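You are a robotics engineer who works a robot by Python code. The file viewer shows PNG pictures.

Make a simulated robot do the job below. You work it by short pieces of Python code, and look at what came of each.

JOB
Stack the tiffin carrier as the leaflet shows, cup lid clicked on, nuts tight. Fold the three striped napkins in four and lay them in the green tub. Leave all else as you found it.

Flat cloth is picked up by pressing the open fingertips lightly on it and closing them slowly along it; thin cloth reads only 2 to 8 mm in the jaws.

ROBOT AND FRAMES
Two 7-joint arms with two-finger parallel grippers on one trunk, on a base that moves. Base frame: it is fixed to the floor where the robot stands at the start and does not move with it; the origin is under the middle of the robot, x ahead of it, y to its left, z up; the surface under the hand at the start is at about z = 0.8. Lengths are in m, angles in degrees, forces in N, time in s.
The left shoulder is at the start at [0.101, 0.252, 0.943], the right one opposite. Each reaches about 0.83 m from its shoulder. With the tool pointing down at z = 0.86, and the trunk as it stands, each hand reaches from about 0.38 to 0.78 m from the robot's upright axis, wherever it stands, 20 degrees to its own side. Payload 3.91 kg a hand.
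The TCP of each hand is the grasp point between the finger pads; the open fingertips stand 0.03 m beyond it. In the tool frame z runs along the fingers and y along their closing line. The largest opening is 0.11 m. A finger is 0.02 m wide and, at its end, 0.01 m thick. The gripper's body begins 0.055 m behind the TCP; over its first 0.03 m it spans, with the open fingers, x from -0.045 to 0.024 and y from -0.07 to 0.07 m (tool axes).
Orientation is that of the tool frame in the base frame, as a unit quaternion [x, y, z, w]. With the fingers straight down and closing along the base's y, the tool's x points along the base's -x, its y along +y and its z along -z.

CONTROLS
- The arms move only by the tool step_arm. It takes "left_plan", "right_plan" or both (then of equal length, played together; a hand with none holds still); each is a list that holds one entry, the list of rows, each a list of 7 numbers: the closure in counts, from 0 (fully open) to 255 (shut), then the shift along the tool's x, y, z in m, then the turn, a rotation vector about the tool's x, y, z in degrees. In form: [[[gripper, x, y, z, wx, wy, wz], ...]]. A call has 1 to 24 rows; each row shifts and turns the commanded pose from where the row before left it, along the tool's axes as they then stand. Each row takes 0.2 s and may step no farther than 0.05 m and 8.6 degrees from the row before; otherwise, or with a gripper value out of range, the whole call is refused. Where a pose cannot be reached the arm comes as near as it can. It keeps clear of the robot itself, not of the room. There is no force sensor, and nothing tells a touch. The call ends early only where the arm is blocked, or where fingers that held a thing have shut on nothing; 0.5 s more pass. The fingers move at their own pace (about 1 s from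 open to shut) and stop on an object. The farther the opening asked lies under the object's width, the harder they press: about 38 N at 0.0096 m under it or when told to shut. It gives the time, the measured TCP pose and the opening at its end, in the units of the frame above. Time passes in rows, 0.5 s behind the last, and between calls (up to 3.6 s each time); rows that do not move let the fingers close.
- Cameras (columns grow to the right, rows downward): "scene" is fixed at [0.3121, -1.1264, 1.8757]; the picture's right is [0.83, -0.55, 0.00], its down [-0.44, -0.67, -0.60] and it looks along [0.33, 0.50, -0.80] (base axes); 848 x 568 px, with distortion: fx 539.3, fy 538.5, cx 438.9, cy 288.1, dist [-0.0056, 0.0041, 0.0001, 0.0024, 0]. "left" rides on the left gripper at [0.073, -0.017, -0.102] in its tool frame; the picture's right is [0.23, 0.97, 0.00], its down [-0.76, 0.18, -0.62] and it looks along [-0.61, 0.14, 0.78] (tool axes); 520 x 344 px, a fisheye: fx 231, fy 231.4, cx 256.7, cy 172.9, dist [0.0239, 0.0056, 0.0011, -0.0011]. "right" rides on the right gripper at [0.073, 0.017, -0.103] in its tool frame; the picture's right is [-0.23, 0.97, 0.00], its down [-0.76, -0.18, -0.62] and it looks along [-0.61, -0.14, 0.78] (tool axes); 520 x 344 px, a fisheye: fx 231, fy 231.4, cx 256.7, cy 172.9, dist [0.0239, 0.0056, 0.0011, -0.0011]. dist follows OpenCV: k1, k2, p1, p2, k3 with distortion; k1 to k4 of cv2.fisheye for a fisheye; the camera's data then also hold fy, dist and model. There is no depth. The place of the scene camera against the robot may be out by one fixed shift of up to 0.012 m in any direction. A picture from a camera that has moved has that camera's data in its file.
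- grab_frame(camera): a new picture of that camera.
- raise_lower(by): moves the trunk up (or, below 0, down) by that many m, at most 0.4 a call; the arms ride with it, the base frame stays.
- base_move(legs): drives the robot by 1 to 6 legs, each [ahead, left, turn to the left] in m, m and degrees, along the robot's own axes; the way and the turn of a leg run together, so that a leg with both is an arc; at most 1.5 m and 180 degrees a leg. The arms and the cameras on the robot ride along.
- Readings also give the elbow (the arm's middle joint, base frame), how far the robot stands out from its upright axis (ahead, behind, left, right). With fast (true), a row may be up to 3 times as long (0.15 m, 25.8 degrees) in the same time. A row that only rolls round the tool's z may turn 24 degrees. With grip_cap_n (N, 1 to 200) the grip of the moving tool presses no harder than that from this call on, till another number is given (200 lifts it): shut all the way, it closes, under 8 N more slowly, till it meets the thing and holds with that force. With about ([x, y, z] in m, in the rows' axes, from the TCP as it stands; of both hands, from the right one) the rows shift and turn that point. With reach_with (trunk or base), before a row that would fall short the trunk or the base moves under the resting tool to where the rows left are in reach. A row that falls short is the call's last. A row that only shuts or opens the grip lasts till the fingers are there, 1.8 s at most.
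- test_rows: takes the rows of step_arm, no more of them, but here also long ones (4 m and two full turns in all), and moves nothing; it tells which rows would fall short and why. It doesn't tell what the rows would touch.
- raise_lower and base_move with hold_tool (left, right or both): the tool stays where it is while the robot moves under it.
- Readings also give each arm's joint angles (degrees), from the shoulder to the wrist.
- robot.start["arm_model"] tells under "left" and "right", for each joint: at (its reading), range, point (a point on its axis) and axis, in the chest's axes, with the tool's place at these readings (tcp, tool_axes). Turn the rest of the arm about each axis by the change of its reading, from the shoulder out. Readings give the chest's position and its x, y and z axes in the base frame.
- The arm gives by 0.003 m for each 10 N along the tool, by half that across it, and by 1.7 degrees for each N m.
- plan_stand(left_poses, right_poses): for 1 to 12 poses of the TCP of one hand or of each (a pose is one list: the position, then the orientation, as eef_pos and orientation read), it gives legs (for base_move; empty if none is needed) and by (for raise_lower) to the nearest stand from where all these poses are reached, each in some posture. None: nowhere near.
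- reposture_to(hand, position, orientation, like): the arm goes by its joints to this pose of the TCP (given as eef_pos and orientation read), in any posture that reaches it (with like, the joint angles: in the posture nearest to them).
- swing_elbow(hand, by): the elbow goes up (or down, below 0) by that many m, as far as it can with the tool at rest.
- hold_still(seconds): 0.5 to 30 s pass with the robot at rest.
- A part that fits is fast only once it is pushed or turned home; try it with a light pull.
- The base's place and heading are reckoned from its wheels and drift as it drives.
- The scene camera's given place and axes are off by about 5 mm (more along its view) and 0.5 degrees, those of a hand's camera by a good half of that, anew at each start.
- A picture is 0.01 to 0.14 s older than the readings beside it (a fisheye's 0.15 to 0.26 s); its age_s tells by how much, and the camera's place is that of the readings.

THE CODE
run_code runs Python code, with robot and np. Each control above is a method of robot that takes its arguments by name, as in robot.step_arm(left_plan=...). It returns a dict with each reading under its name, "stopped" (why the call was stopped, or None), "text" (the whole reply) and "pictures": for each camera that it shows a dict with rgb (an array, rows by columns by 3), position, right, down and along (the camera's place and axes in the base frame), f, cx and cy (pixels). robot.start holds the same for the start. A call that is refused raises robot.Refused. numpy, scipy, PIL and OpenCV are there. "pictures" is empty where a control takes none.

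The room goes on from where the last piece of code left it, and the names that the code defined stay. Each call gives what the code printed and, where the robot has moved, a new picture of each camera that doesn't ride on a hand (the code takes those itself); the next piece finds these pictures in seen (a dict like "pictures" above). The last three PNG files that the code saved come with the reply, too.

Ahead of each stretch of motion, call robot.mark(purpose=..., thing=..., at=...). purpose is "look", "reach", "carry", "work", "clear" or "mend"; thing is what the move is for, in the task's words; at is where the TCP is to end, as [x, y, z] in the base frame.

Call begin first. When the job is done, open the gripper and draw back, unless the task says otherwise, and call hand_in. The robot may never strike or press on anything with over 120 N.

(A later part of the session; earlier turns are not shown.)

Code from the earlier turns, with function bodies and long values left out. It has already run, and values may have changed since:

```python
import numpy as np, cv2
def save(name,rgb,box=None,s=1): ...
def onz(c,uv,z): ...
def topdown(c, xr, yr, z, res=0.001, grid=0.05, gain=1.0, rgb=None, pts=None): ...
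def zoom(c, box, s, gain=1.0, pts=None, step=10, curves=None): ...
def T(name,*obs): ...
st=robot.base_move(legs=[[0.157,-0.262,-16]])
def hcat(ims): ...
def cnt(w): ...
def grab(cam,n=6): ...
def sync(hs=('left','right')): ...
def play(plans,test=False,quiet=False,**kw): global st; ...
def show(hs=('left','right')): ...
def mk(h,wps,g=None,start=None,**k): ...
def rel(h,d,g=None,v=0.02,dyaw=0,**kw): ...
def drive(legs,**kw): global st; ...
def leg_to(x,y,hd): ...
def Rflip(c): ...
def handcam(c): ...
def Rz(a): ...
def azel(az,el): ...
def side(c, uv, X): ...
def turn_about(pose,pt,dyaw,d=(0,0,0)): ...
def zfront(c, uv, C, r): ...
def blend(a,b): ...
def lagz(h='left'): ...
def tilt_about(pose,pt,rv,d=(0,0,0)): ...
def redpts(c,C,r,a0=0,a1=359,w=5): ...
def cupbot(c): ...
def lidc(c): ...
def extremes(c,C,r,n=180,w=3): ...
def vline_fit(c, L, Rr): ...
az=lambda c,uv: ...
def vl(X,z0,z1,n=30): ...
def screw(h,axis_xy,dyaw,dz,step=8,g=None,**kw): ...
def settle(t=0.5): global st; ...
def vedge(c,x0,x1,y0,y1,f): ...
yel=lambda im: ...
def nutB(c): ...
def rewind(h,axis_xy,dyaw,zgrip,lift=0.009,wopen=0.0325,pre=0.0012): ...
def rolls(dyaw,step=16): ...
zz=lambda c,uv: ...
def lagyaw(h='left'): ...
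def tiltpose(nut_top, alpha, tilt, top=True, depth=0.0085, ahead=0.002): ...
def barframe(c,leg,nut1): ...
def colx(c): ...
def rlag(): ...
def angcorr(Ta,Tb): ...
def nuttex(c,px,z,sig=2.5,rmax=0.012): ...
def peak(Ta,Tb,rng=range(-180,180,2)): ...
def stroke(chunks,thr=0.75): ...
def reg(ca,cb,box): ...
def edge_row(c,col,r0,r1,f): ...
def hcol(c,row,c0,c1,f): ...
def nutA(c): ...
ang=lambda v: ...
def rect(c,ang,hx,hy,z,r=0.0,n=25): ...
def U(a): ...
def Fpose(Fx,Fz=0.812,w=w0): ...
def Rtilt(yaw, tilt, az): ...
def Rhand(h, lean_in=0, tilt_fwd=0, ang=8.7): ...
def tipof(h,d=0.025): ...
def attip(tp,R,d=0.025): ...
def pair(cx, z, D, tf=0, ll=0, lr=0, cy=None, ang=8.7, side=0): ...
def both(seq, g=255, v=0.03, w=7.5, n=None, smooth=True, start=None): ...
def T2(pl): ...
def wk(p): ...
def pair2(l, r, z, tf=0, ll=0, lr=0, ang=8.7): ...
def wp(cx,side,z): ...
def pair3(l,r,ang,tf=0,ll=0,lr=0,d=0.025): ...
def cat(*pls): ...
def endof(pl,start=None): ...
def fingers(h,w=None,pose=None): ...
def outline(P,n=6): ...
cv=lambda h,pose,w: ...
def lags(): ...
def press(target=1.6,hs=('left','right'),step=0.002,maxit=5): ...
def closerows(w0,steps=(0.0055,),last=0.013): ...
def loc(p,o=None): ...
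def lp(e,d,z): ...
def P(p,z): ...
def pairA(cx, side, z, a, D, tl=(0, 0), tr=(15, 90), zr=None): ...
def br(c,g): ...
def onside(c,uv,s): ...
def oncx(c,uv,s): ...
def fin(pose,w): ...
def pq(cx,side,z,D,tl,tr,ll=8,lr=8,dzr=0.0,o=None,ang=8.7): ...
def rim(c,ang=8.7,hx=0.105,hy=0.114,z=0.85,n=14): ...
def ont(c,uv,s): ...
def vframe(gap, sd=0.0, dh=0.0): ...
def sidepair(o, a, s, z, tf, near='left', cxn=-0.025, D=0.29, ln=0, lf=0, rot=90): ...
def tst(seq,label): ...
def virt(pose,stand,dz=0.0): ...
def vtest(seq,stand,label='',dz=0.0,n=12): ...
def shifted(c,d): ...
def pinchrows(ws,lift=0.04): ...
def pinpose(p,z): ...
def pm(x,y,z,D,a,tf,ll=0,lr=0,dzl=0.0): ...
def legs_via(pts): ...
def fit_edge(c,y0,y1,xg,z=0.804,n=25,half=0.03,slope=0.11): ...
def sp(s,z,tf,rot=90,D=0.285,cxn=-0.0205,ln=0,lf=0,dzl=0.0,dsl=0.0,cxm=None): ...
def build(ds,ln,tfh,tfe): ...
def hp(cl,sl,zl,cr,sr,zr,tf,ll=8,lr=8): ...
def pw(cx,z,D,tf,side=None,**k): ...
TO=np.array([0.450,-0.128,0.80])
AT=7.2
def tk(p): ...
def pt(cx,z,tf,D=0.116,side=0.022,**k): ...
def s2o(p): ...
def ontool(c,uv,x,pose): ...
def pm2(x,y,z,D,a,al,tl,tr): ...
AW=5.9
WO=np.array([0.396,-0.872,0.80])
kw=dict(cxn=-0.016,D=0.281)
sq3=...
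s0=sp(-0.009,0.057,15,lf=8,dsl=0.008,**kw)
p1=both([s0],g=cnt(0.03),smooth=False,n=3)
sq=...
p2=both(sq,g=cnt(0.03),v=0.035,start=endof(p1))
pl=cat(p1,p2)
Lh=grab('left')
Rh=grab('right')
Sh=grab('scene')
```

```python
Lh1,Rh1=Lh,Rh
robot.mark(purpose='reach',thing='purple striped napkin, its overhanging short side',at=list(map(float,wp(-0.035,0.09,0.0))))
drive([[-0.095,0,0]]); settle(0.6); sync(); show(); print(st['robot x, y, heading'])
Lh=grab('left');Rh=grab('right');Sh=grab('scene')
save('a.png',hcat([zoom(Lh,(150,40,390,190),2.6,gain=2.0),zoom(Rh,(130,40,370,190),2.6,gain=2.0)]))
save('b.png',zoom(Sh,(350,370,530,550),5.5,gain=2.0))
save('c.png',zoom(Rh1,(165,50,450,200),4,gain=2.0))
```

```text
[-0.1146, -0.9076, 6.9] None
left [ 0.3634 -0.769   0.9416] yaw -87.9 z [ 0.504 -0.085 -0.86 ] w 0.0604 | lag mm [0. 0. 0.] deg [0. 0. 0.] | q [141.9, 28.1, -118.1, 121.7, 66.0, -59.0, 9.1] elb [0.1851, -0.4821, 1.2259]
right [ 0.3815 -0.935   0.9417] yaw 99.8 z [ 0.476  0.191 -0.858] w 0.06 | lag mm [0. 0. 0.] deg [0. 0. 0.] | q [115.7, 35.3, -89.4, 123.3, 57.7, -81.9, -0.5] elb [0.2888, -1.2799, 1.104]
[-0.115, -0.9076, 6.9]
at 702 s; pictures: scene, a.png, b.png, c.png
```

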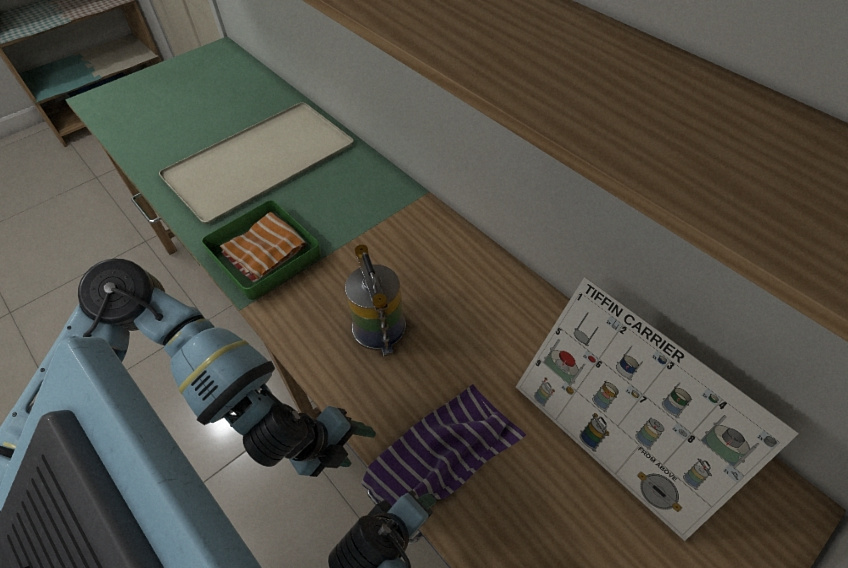

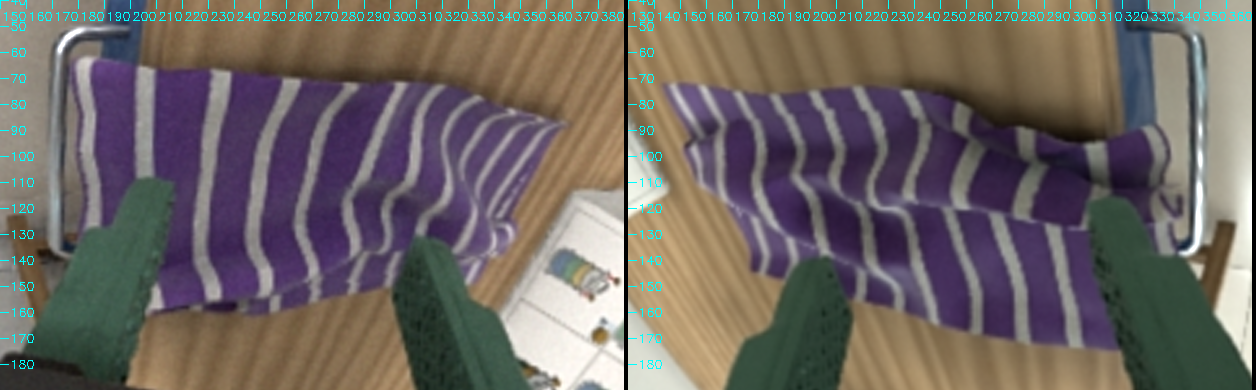

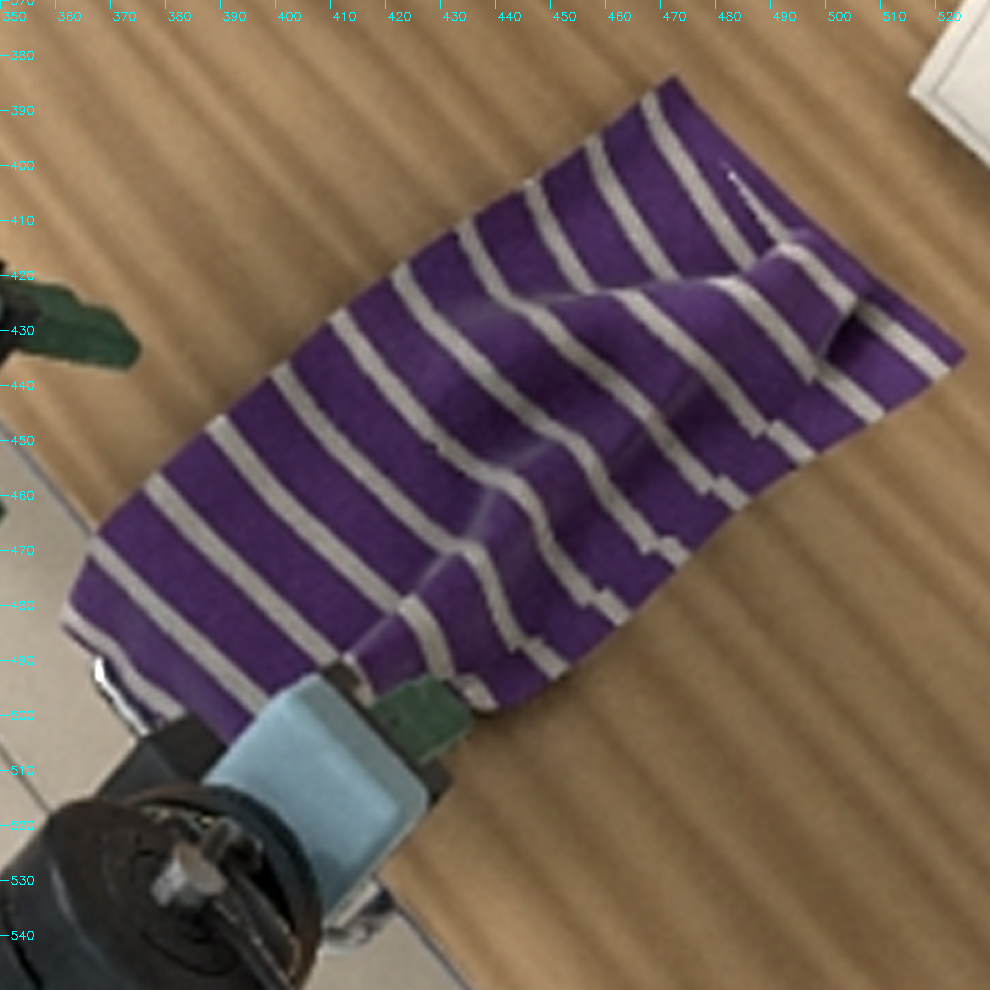

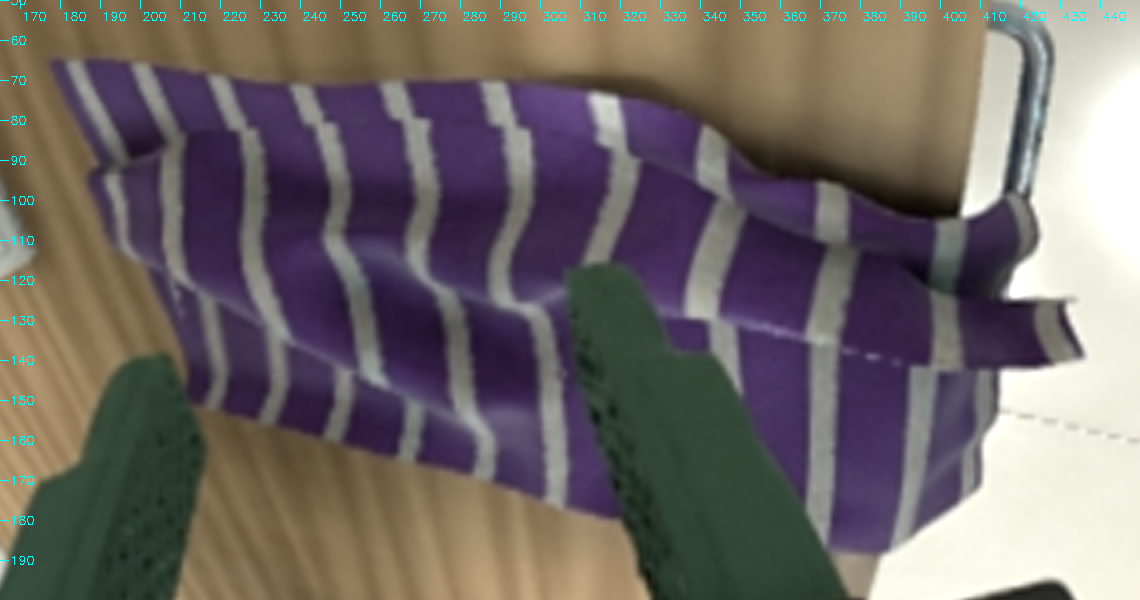

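```python
Lh2,Rh2=Lh,Rh
sq=[hp(-0.06,0.106,0.06,-0.06,-0.035,0.06,60),hp(-0.07,0.10,0.0,-0.07,-0.022,0.002,86)]
pl=both(sq,g=cnt(0.08),v=0.03)
chk=[hp(-0.01,0.09,0.0,-0.01,-0.01,0.0,88)]
if T2(both(sq+chk,n=20,smooth=False)):
    play(pl); settle(0.5); show()
Lh=grab('left');Rh=grab('right');Sh=grab('scene')
edge=np.array([wp(0,s,0.004) for s in np.linspace(-0.1,0.25,36)])
save('a.png',hcat([zoom(Lh,(190,40,330,200),4.2,gain=2.0,curves=[edge]),zoom(Rh,(190,40,330,200),4.2,gain=2.0,curves=[edge])]))
save('b.png',zoom(Sh,(345,450,465,550),8,gain=2.0))
save('c.png',zoom(Rh2,(280,70,350,150),9,gain=2.2))
```

```text
20 rows: every row is in reach
left [ 0.2912 -0.7791  0.8018] yaw -92.2 z [ 0.997 -0.038 -0.066] w 0.0802 | lag mm [ 0.  -0.3  0.1] deg [ 0.1 -0.2 -0.1] | q [96.7, 18.5, -134.8, 119.5, -34.2, -108.6, 31.7] elb [0.196, -0.5291, 0.9792]
right [ 0.3042 -0.9071  0.8037] yaw 104.0 z [ 0.968  0.241 -0.067] w 0.0802 | lag mm [-0.2 -0.  -0. ] deg [-0.2 -0.2  0.1] | q [86.7, 19.5, -122.6, 117.0, -39.4, -106.2, 20.7] elb [0.256, -1.2031, 0.9339]
left [ 0.2912 -0.7791  0.8019] yaw -92.1 z [ 0.997 -0.037 -0.069] w 0.0802 | lag mm [ 0.  -0.3  0.2] deg [ 0.2 -0.  -0. ] | q [96.8, 18.5, -134.8, 119.6, -34.1, -108.6, 31.7] elb [0.196, -0.5281, 0.979]
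right [ 0.3041 -0.907   0.8037] yaw 104.0 z [ 0.968  0.242 -0.066] w 0.0802 | lag mm [-0.3  0.1 -0. ] deg [-0.2 -0.2  0.1] | q [86.7, 19.5, -122.6, 117.1, -39.3, -106.2, 20.7] elb [0.256, -1.2031, 0.9339]
at 705 s; pictures: scene, a.png, b.png, c.png
```

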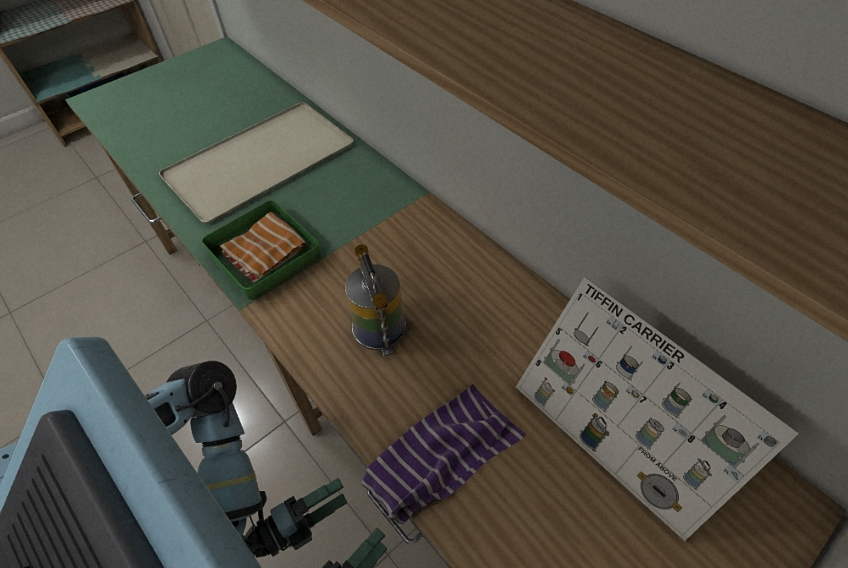

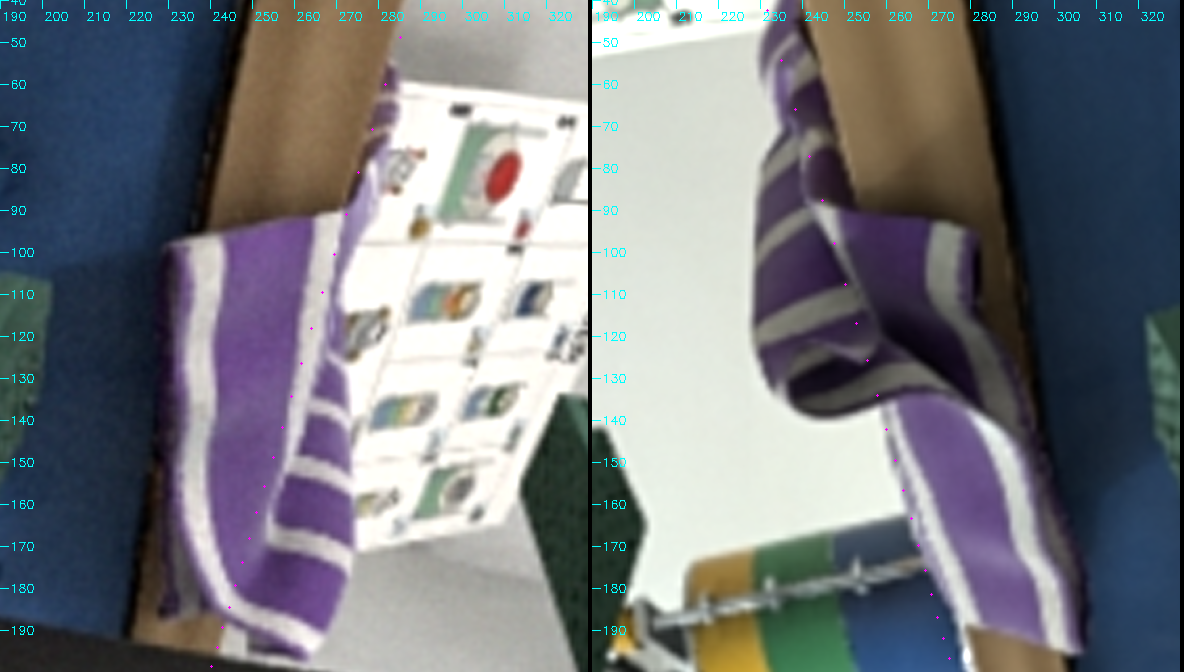

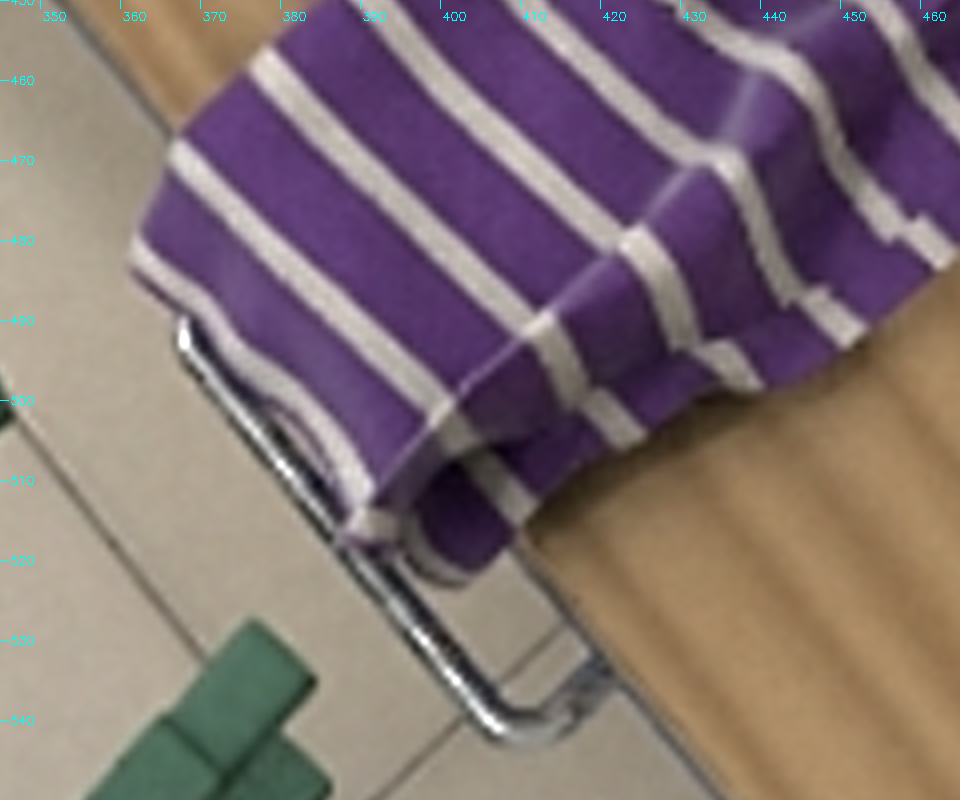

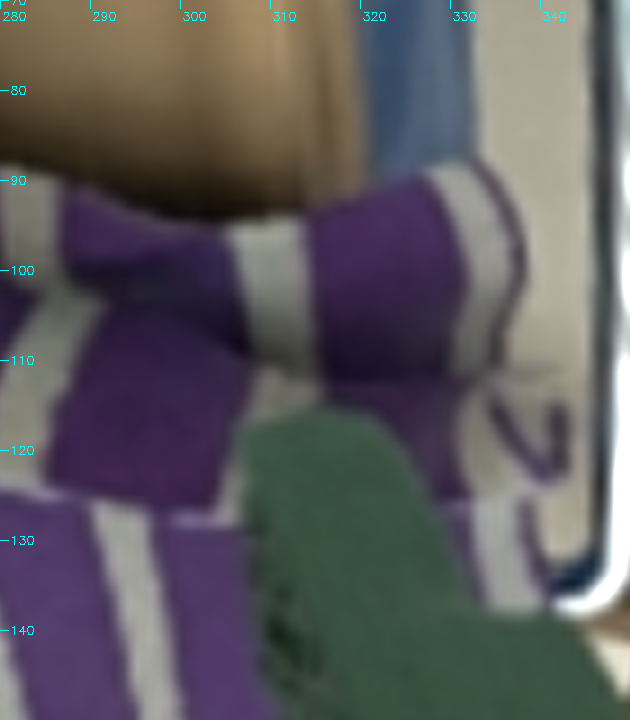

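```python
print('top corner',wk(T('tc',(Rh,(257.5,125.5)),(Rh2,(342.5,111)))))
print('peak',wk(T('pk',(Rh,(231,131)),(Rh2,(341,124)))))
print('bot corner',wk(T('bc',(Rh,(281.5,96)),(Rh2,(332,87.5)))))
for nm,uv in (('corner',(257.5,125.5)),('s1 shoulder',(240,121)),('peak',(231,131)),('s2 foot',(253,110)),('s2 top',(229,119)),('s3 foot',(240,91)),('left foot',(262,134)),('left mid',(245,139))):
    print(nm,[wk(oncx(Rh,uv,x)).round(3).tolist() for x in (0.02,-0.008,-0.03,-0.04)])
save('a.png',zoom(Rh,(215,80,305,160),11,gain=2.4))
```

```text
tc [ 0.3642 -0.8865  0.8008] [array([-0.2,  1.2]), array([-0.4, -0.8])]
top corner [-0.0331 -0.0112  0.0008]
pk [ 0.3622 -0.8872  0.8219] [array([-0.6,  3.4]), array([-1.2, -2.4])]
peak [-0.0352 -0.0117  0.0219]
bc [ 0.3814 -0.8973  0.7769] [array([ 0. , -0.2]), array([0.1, 0.2])]
bot corner [-0.0171 -0.0237 -0.0231]
corner [[0.02, 0.024, 0.003], [-0.008, 0.005, 0.002], [-0.03, -0.01, 0.0], [-0.04, -0.017, 0.0]]
s1 shoulder [[0.02, 0.013, 0.019], [-0.008, -0.004, 0.015], [-0.03, -0.018, 0.012], [-0.04, -0.024, 0.011]]
peak [[0.02, 0.022, 0.031], [-0.008, 0.004, 0.026], [-0.03, -0.011, 0.022], [-0.04, -0.018, 0.02]]
s2 foot [[0.02, 0.005, 0.003], [-0.008, -0.012, 0.002], [-0.03, -0.024, 0.001], [-0.04, -0.03, 0.0]]
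s2 top [[0.02, 0.008, 0.029], [-0.008, -0.009, 0.024], [-0.03, -0.022, 0.02], [-0.04, -0.028, 0.018]]
s3 foot [[0.02, -0.019, 0.01], [-0.008, -0.032, 0.008], [-0.03, -0.042, 0.006], [-0.04, -0.047, 0.005]]
left foot [[0.02, 0.036, 0.001], [-0.008, 0.015, -0.0], [-0.03, -0.001, -0.001], [-0.04, -0.008, -0.002]]
left mid [[0.02, 0.037, 0.02], [-0.008, 0.016, 0.016], [-0.03, -0.0, 0.013], [-0.04, -0.008, 0.012]]
at 705 s; pictures: a.png
```

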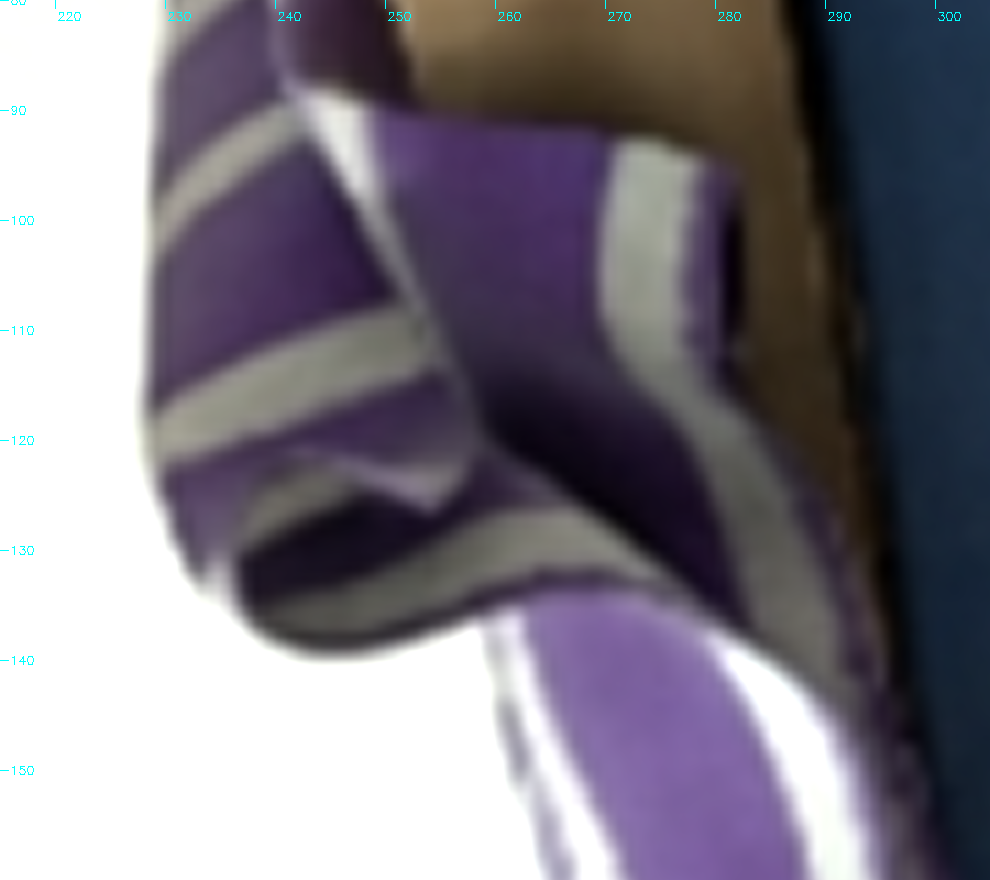

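```python
SL,SR=0.085,-0.015
sq=[hp(-0.055,SL+0.035,-0.003,-0.055,SR+0.036,-0.009,88),hp(-0.010,SL+0.036,-0.003,-0.010,SR+0.041,-0.0115,88)]
robot.mark(purpose='reach',thing='purple striped napkin, its overhanging short side',at=list(map(float,hp(-0.01,SL,0,-0.01,SR,0,88)['left'][0])))
g={'left':cnt(0.072),'right':cnt(0.051)}
p1=both(sq,g=g,v=0.018)
p2=both([hp(-0.0095,SL,-0.003,-0.0095,SR,-0.0115,88)],g=g,v=0.01,start=endof(p1))
pl=cat(p1,p2)
if T2(pl):
    play(pl); settle(0.5); show()
Lh=grab('left');Rh=grab('right');Sh=grab('scene')
save('a.png',hcat([zoom(Lh,(190,60,330,200),4.2,gain=2.0),zoom(Rh,(190,60,330,200),4.2,gain=2.0)]))
save('b.png',zoom(Sh,(335,450,455,550),8,gain=2.0))
```

```text
15 rows: every row is in reach
left [ 0.3529 -0.7878  0.7975] yaw -92.0 z [ 0.999 -0.035 -0.035] w 0.0722 | lag mm [ 0.1 -0.3 -0.4] deg [0.2 0.  0.1] | q [89.3, 23.4, -119.6, 109.7, -39.5, -92.9, 24.8] elb [0.17, -0.509, 0.95]
right [ 0.3641 -0.8939  0.7896] yaw 103.7 z [ 0.971  0.237 -0.033] w 0.0509 | lag mm [0.3 0.  0.2] deg [-0.2 -0.1 -0.2] | q [80.7, 22.2, -110.7, 106.2, -43.5, -91.6, 18.6] elb [0.238, -1.2181, 0.9138]
left [ 0.3528 -0.7877  0.7975] yaw -92.0 z [ 0.999 -0.035 -0.035] w 0.0722 | lag mm [-0.  -0.2 -0.4] deg [0.2 0.  0.1] | q [89.3, 23.5, -119.6, 109.7, -39.5, -92.9, 24.8] elb [0.17, -0.509, 0.95]
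right [ 0.3643 -0.8939  0.7897] yaw 103.7 z [ 0.971  0.237 -0.033] w 0.0509 | lag mm [0.5 0.  0.3] deg [-0.2 -0.1 -0.2] | q [80.7, 22.2, -110.6, 106.2, -43.5, -91.6, 18.6] elb [0.238, -1.2181, 0.9138]
at 709 s; pictures: scene, a.png, b.png
```

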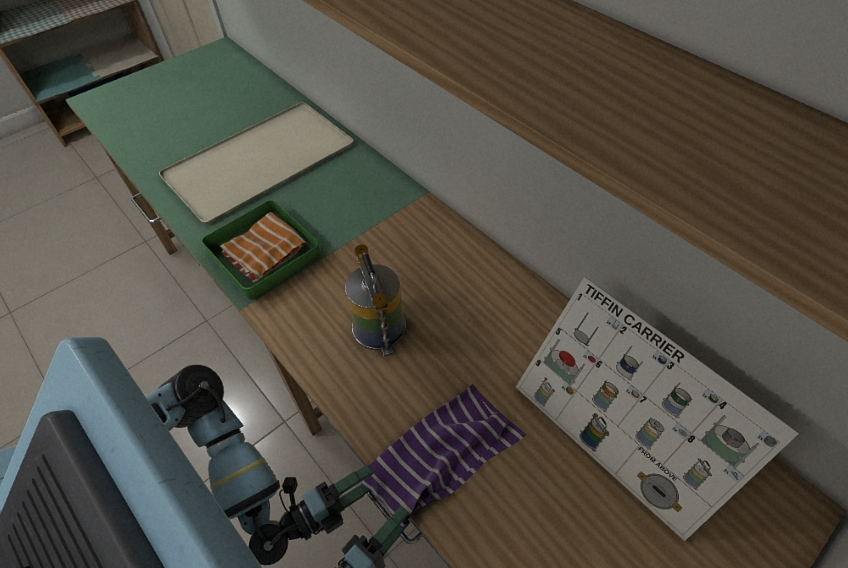

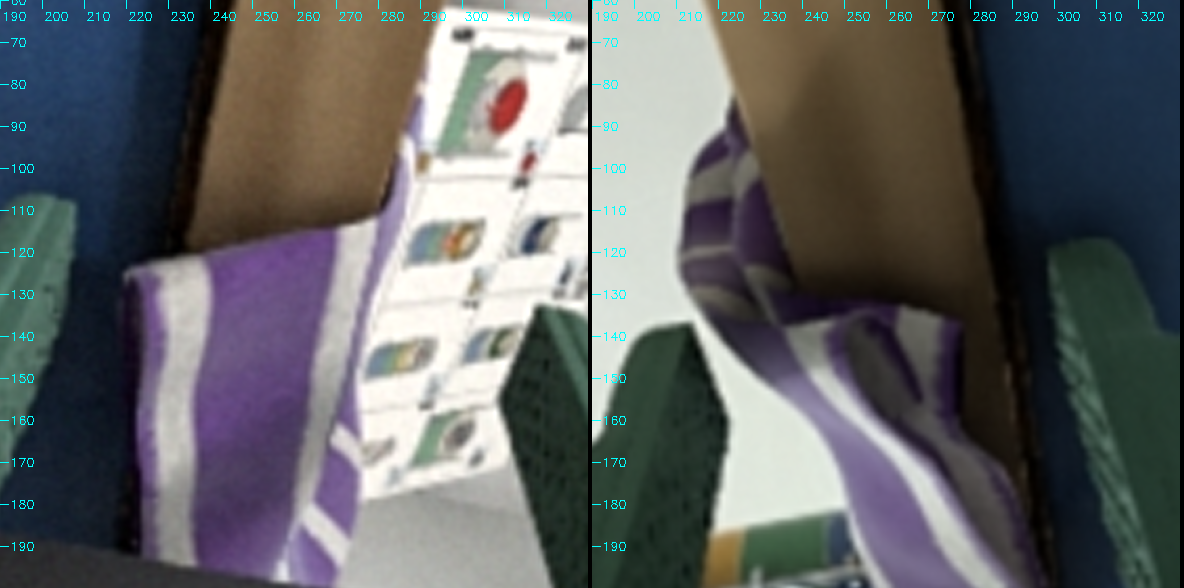

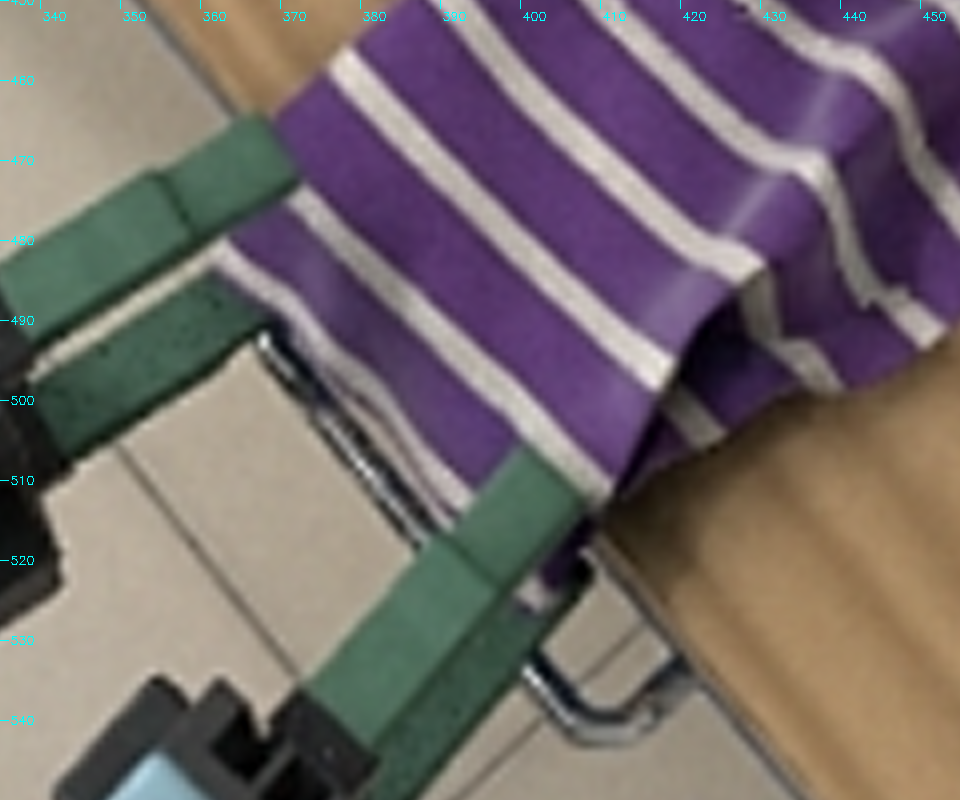

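```python
import inspect
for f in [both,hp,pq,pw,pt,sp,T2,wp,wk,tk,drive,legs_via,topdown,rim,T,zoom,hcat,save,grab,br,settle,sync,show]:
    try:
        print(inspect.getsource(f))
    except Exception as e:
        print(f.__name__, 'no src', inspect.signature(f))
print(WO,AW,TO,AT,SL,SR)
show()
```

```text
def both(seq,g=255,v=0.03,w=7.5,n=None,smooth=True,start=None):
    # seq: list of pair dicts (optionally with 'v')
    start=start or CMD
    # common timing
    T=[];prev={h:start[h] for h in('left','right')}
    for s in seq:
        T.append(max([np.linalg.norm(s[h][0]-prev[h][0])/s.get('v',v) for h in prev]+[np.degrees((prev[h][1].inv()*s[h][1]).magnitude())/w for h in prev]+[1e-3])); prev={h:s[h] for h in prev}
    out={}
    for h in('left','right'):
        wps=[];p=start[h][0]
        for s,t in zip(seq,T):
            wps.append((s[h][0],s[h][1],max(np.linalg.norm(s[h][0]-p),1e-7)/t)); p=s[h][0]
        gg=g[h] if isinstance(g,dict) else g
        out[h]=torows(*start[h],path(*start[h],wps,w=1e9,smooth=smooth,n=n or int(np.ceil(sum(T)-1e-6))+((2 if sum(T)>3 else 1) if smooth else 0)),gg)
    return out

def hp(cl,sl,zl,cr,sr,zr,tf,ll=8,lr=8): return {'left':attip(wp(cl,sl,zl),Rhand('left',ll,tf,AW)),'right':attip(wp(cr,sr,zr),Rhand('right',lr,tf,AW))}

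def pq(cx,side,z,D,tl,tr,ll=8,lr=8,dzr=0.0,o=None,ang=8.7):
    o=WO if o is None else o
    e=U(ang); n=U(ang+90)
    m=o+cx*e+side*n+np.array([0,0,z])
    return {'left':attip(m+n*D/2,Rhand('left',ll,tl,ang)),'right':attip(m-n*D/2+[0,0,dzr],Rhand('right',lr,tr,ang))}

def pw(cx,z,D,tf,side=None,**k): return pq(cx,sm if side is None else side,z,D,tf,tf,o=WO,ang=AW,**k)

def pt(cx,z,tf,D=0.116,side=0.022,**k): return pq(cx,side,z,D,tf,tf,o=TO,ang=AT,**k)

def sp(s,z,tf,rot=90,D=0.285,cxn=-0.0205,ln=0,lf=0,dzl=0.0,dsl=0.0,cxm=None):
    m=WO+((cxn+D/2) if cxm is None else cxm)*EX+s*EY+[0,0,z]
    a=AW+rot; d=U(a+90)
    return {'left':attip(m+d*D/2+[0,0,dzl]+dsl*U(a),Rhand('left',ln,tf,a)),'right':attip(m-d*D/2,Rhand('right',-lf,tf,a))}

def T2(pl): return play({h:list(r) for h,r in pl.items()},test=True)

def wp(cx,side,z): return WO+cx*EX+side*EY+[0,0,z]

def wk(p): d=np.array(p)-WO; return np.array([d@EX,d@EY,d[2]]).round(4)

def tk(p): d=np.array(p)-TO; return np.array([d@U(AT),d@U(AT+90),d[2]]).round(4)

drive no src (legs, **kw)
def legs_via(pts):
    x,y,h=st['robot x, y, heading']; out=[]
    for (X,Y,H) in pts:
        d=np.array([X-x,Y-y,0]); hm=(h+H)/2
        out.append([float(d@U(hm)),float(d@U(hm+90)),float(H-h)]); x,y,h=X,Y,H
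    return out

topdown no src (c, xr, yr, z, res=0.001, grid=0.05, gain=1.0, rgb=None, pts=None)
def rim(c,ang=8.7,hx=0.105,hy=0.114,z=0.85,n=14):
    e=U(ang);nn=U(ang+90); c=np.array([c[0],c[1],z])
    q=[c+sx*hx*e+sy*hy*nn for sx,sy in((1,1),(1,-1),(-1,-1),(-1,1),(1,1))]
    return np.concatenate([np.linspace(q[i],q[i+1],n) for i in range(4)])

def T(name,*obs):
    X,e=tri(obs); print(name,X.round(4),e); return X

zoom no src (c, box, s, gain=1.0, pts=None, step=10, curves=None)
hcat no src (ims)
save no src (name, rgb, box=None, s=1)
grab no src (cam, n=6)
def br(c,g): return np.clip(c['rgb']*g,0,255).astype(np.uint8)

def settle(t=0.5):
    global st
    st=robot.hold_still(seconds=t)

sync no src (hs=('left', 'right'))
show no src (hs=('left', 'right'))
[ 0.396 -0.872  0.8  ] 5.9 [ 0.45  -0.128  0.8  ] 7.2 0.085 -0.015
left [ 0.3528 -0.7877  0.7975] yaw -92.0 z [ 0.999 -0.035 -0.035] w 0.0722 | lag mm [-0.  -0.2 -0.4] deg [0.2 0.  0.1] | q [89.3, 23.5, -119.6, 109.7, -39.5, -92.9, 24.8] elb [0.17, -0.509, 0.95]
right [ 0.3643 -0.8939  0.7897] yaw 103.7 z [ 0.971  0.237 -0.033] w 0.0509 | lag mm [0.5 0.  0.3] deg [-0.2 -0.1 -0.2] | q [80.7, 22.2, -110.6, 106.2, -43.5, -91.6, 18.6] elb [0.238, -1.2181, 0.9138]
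at 709 s; pictures: none, as the robot has not moved
```

```python
robot.mark(purpose='work',thing='purple striped napkin',at=[float(x) for x in hp(-0.0105,SL,0.003,-0.0105,SR,0.003,88)['right'][0]])
pl=both([hp(-0.0105,SL,0.003,-0.0105,SR,0.003,88)],smooth=False,n=4)
for h,ws in (('left',[0.062,0.05,0.038,0.026]),('right',[0.046,0.040,0.033,0.026])):
    pl[h]=[list(r) for r in pl[h]]
    for r,w_ in zip(pl[h],ws): r[0]=cnt(w_)
print(pl)
play(pl); show()
Lh=grab('left');Rh=grab('right')
save('a.png',hcat([br(Lh,1.3),br(Rh,1.3)]),s=2)
```

```text
{'left': [[111.27272727272728, -4.2057686883899064e-05, 0.0014903613663530756, -0.00029925599184700276, -6.3611093629270335e-15, -6.3611093629270335e-15, -3.1805546814635168e-15], [139.0909090909091, -4.2057686883789804e-05, 0.0014903613663529633, -0.00029925599184705827, 6.36110936292703e-15, 4.4527765540489216e-14, -9.541664044390546e-15], [166.9090909090909, -4.205768688390073e-05, 0.0014903613663529635, -0.00029925599184705464, 1.272221872585406e-14, 1.272221872585406e-14, 0.0], [194.72727272727275, -4.205768688389918e-05, 0.0014903613663530763, -0.0002992559918470032, -1.590277340731758e-14, -2.226388277024461e-14, 4.134721085902571e-14]], 'right': [[148.36363636363635, -5.237896313716047e-05, -0.0036140668737685865, -0.0003726956883962419, -3.180554681463516e-15, 9.541664044390549e-15, 3.180554681463516e-15], [162.27272727272728, -5.2378963137268404e-05, -0.0036140668737685874, -0.0003726956883962151, 9.54166404439055e-15, -3.1805546814635168e-15, 3.1805546814635168e-15], [178.5, -5.237896313728249e-05, -0.003614066873768696, -0.00037269568839627215, 0.0, 0.0, 0.0], [194.72727272727275, -5.2378963137160845e-05, -0.003614066873768586, -0.00037269568839624114, -6.3611093629270335e-15, 1.90833280887811e-14, 1.90833280887811e-14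]]}
left [ 0.3516 -0.7868  0.8041] yaw -92.0 z [ 0.999 -0.035 -0.037] w 0.0262 | lag mm [-0.3  0.8  0.2] deg [0.1 0.1 0.1] | q [89.7, 24.0, -119.2, 111.1, -39.3, -93.1, 24.0] elb [0.1708, -0.5059, 0.9529]
right [ 0.3627 -0.8936  0.8038] yaw 103.7 z [ 0.971  0.237 -0.033] w 0.0262 | lag mm [-0.1  0.4 -0.1] deg [-0.2 -0.1 -0.2] | q [81.5, 22.8, -109.8, 108.9, -42.8, -92.2, 16.7] elb [0.241, -1.2209, 0.918]
left [ 0.3516 -0.7868  0.8041] yaw -92.0 z [ 0.999 -0.035 -0.037] w 0.0262 | lag mm [-0.3  0.8  0.2] deg [0.1 0.1 0.1] | q [89.7, 24.0, -119.2, 111.1, -39.3, -93.1, 24.0] elb [0.1708, -0.5059, 0.9529]
right [ 0.3627 -0.8936  0.8038] yaw 103.7 z [ 0.971  0.237 -0.033] w 0.0262 | lag mm [-0.1  0.4 -0.1] deg [-0.2 -0.1 -0.2] | q [81.5, 22.8, -109.8, 108.9, -42.8, -92.2, 16.7] elb [0.241, -1.2209, 0.918]
at 710 s; pictures: scene
```

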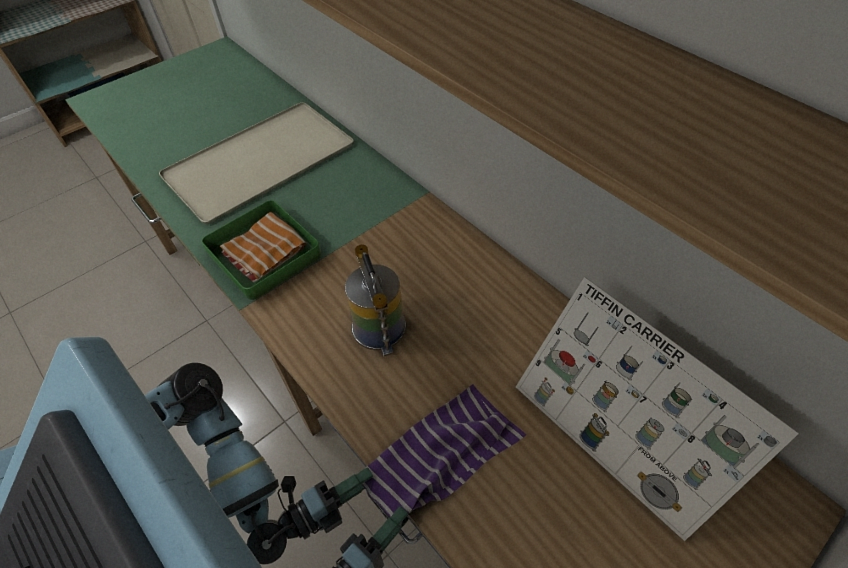

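```python
from PIL import Image
im=hcat([br(Lh,1.3),br(Rh,1.3)])
print(type(im), getattr(im,'shape',None))
a=np.concatenate([br(Lh,1.5),br(Rh,1.5)],1)
Image.fromarray(a).resize((a.shape[1]*3//2,a.shape[0]*3//2),Image.LANCZOS).save('hands.png')
```

```text
<class 'numpy.ndarray'> (344, 1048, 3)
at 710 s; pictures: hands.png
```

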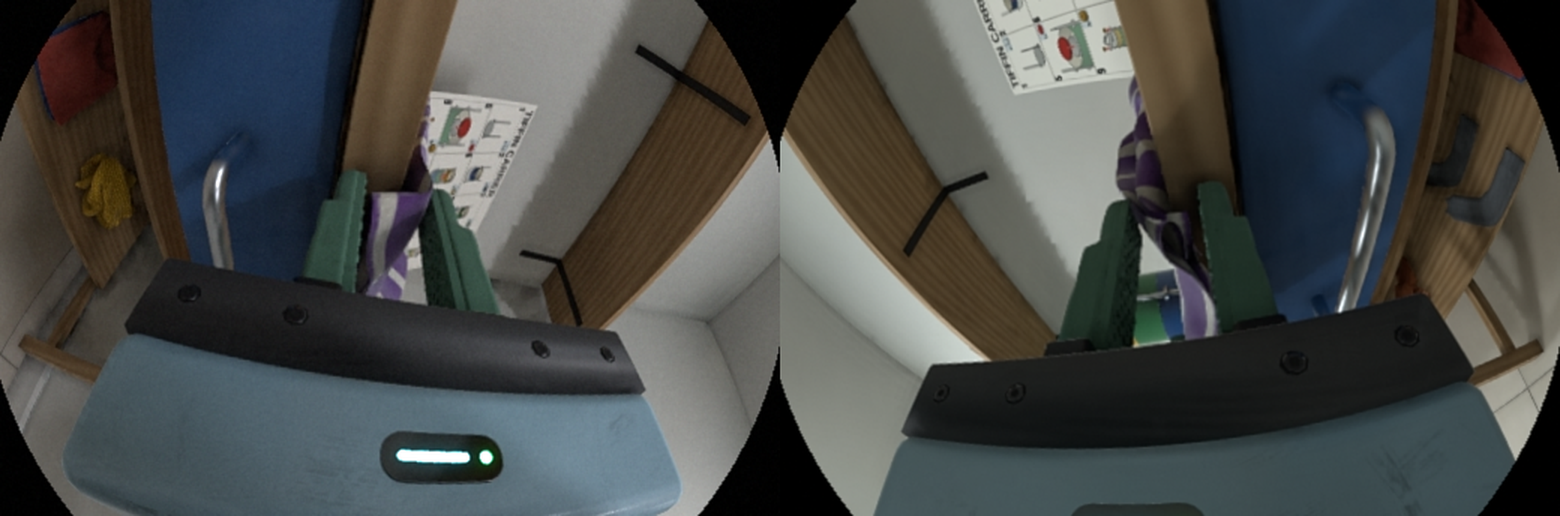

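```python
pl=both([hp(-0.0175,SL,0.007,-0.0175,SR,0.007,88)],smooth=False,n=3)
for h in pl:
    pl[h]=[list(r) for r in pl[h]]
    for r,g_ in zip(pl[h],[cnt(0.018),255,255]): r[0]=g_
play(pl)
Lh=grab('left');Rh=grab('right')
def hands(g=1.5,name='hands.png'):
    a=np.concatenate([br(Lh,g),br(Rh,g)],1)
    Image.fromarray(a).resize((a.shape[1]*3//2,a.shape[0]*3//2),Image.LANCZOS).save(name)
hands()
```

```text
left [ 0.3448 -0.7883  0.8084] yaw -92.1 z [ 0.999 -0.036 -0.038] w 0.0027 | lag mm [-0.1  0.   0.5] deg [0.1 0.2 0. ] | q [90.3, 23.7, -120.0, 112.6, -39.0, -94.7, 23.6] elb [0.1722, -0.5072, 0.955]
right [ 0.3557 -0.8949  0.8078] yaw 103.7 z [ 0.971  0.237 -0.033] w 0.003 | lag mm [-0.2 -0.2 -0.1] deg [-0.2 -0.1 -0.2] | q [81.2, 23.1, -109.9, 110.4, -43.2, -93.3, 15.7] elb [0.24, -1.2229, 0.9169]
at 711 s; pictures: scene, hands.png
```

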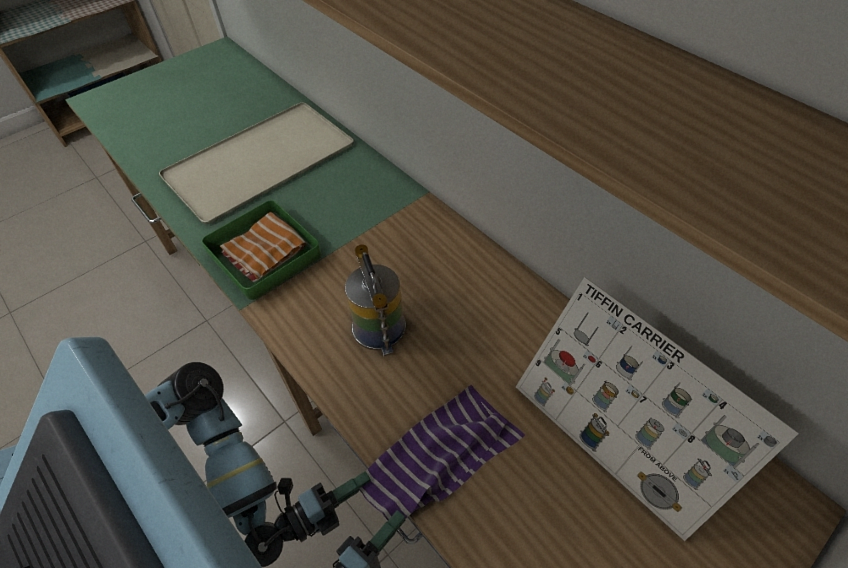

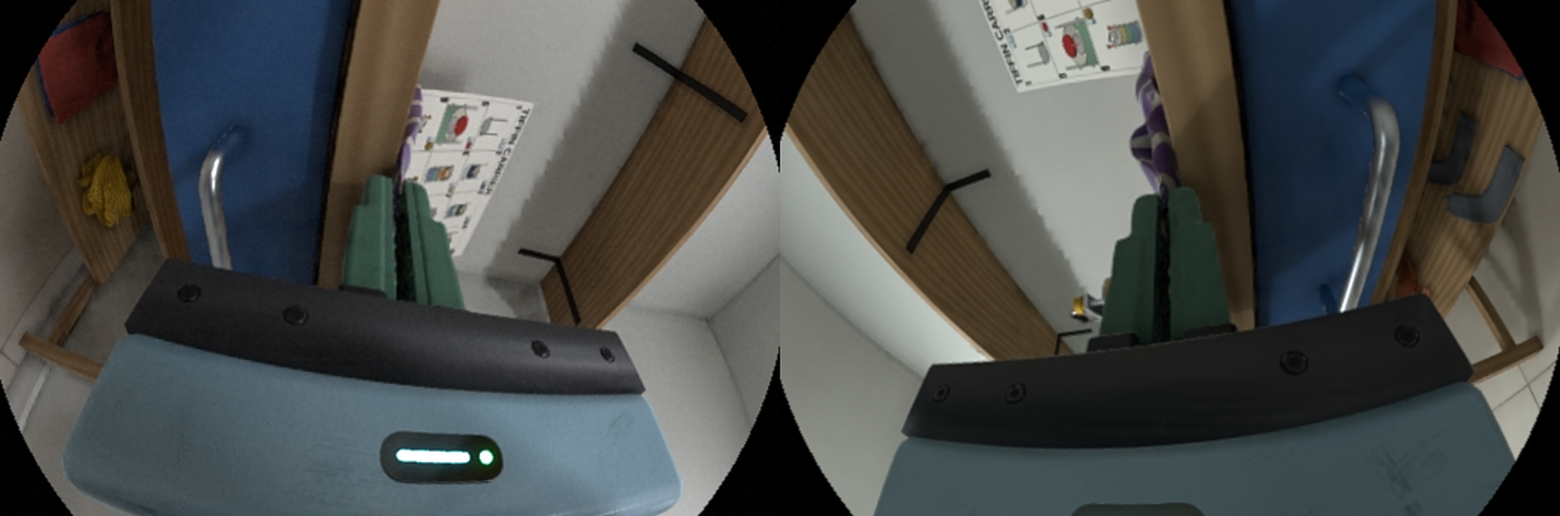

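```python
sm=(SL+SR)/2
seq=[pw(-0.012,0.06,0.101,72),pw(0.005,0.16,0.102,42),pw(0.015,0.27,0.103,20),pw(0.0,0.385,0.104,12)]
pl=both(seq,v=0.035)
print(len(pl['left']))
r=T2(pl); print(r if not isinstance(r,dict) else r.get('text'))
```

```text
15
15 rows: every row is in reach
True
at 711 s; pictures: scene
```

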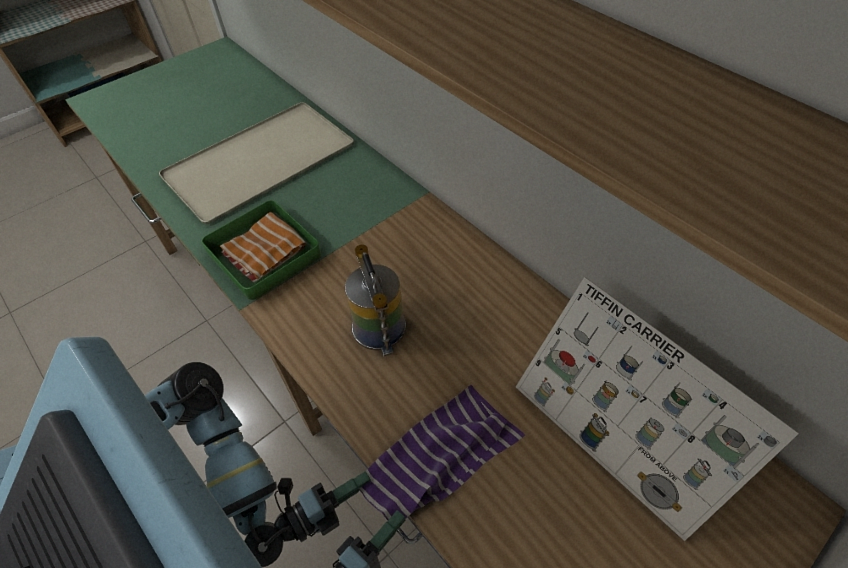

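```python
robot.mark(purpose='carry',thing='purple striped napkin',at=[float(x) for x in seq[-1]['right'][0]])
play(pl)
settle(0.8)
Lh=grab('left');Rh=grab('right');hands()
```

```text
left [ 0.3809 -0.7835  1.2095] yaw -86.0 z [ 0.224 -0.117 -0.968] w 0.0023 | lag mm [-0.7 -1.   0.3] deg [ 0.1 -0.3 -0.2] | q [142.7, 20.5, -75.0, 84.2, 103.4, -102.4, -23.6] elb [0.1939, -0.525, 1.2569]
right [ 0.3919 -0.8928  1.2094] yaw 97.7 z [ 0.19   0.16  -0.969] w 0.003 | lag mm [-1.1  0.1  0.2] deg [0.  0.  0.1] | q [142.3, 18.4, -74.1, 83.6, 102.4, -103.2, -19.4] elb [0.2832, -1.19, 1.2559]
at 717 s; pictures: scene, hands.png
```

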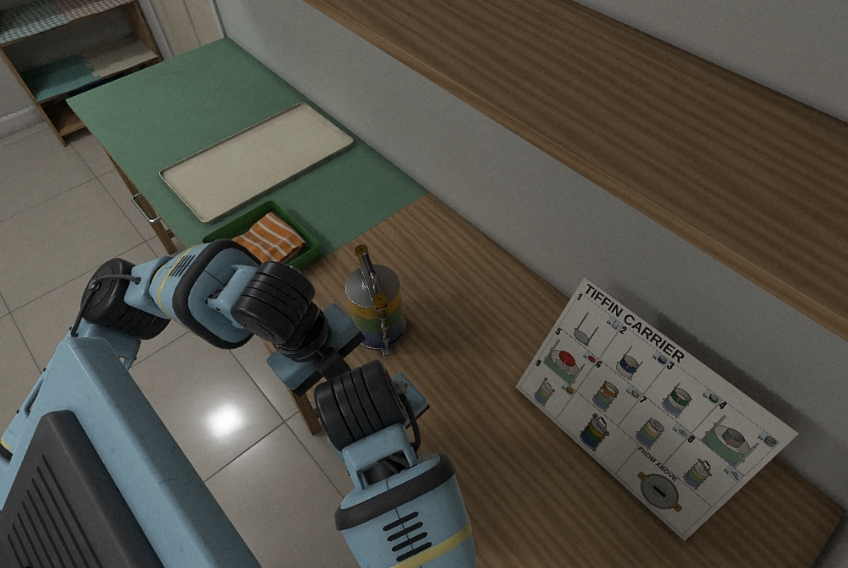

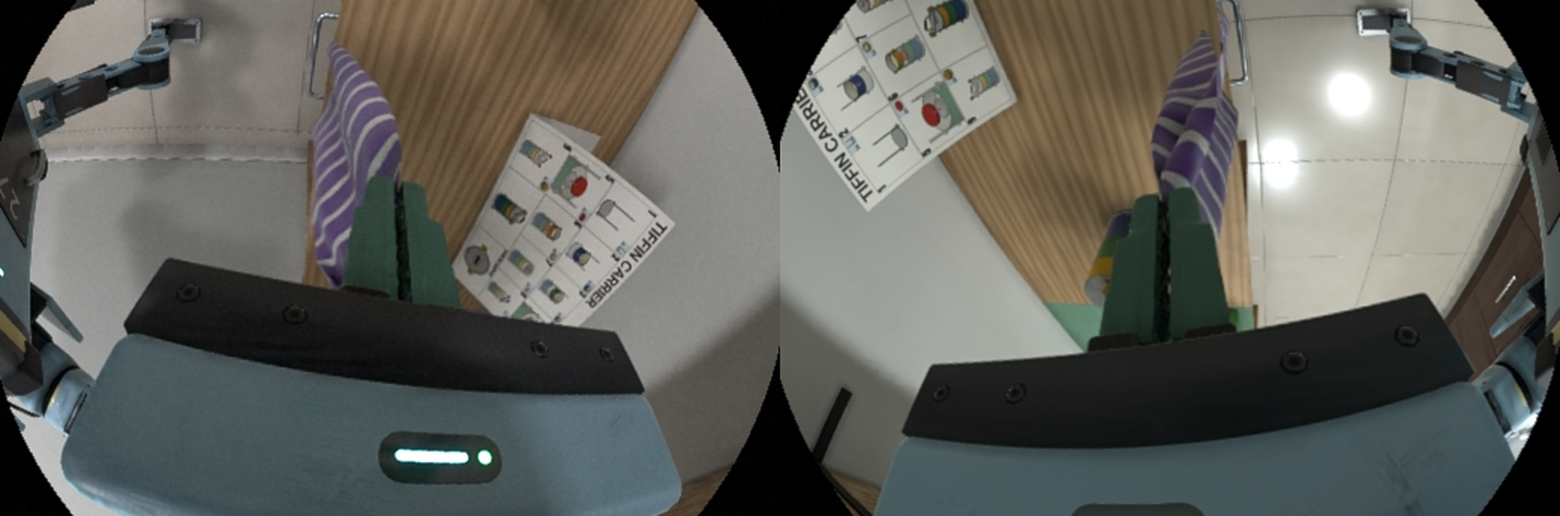

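```python
def crop(c,box,s,g=1.5):
    a=br(c,g)[box[1]:box[3],box[0]:box[2]]
    return np.array(Image.fromarray(a).resize((a.shape[1]*s,a.shape[0]*s),Image.BICUBIC))
a=np.concatenate([crop(Lh,(180,0,320,200),5),crop(Rh,(210,0,350,200),5)],1)
Image.fromarray(a).save('z.png')
print(st['robot x, y, heading'], legs_via([(-0.13,-0.205,7.5)]))
print({k:v for k,v in st.items() if 'stand' in k or 'ahead' in k})
```

```text
[-0.115, -0.9076, 6.9] [[0.07317740938256301, 0.6989397876470167, 0.5999999999999996]]
{'stands out': [0.56, 0.3, 0.41, 0.4]}
at 717 s; pictures: z.png
```

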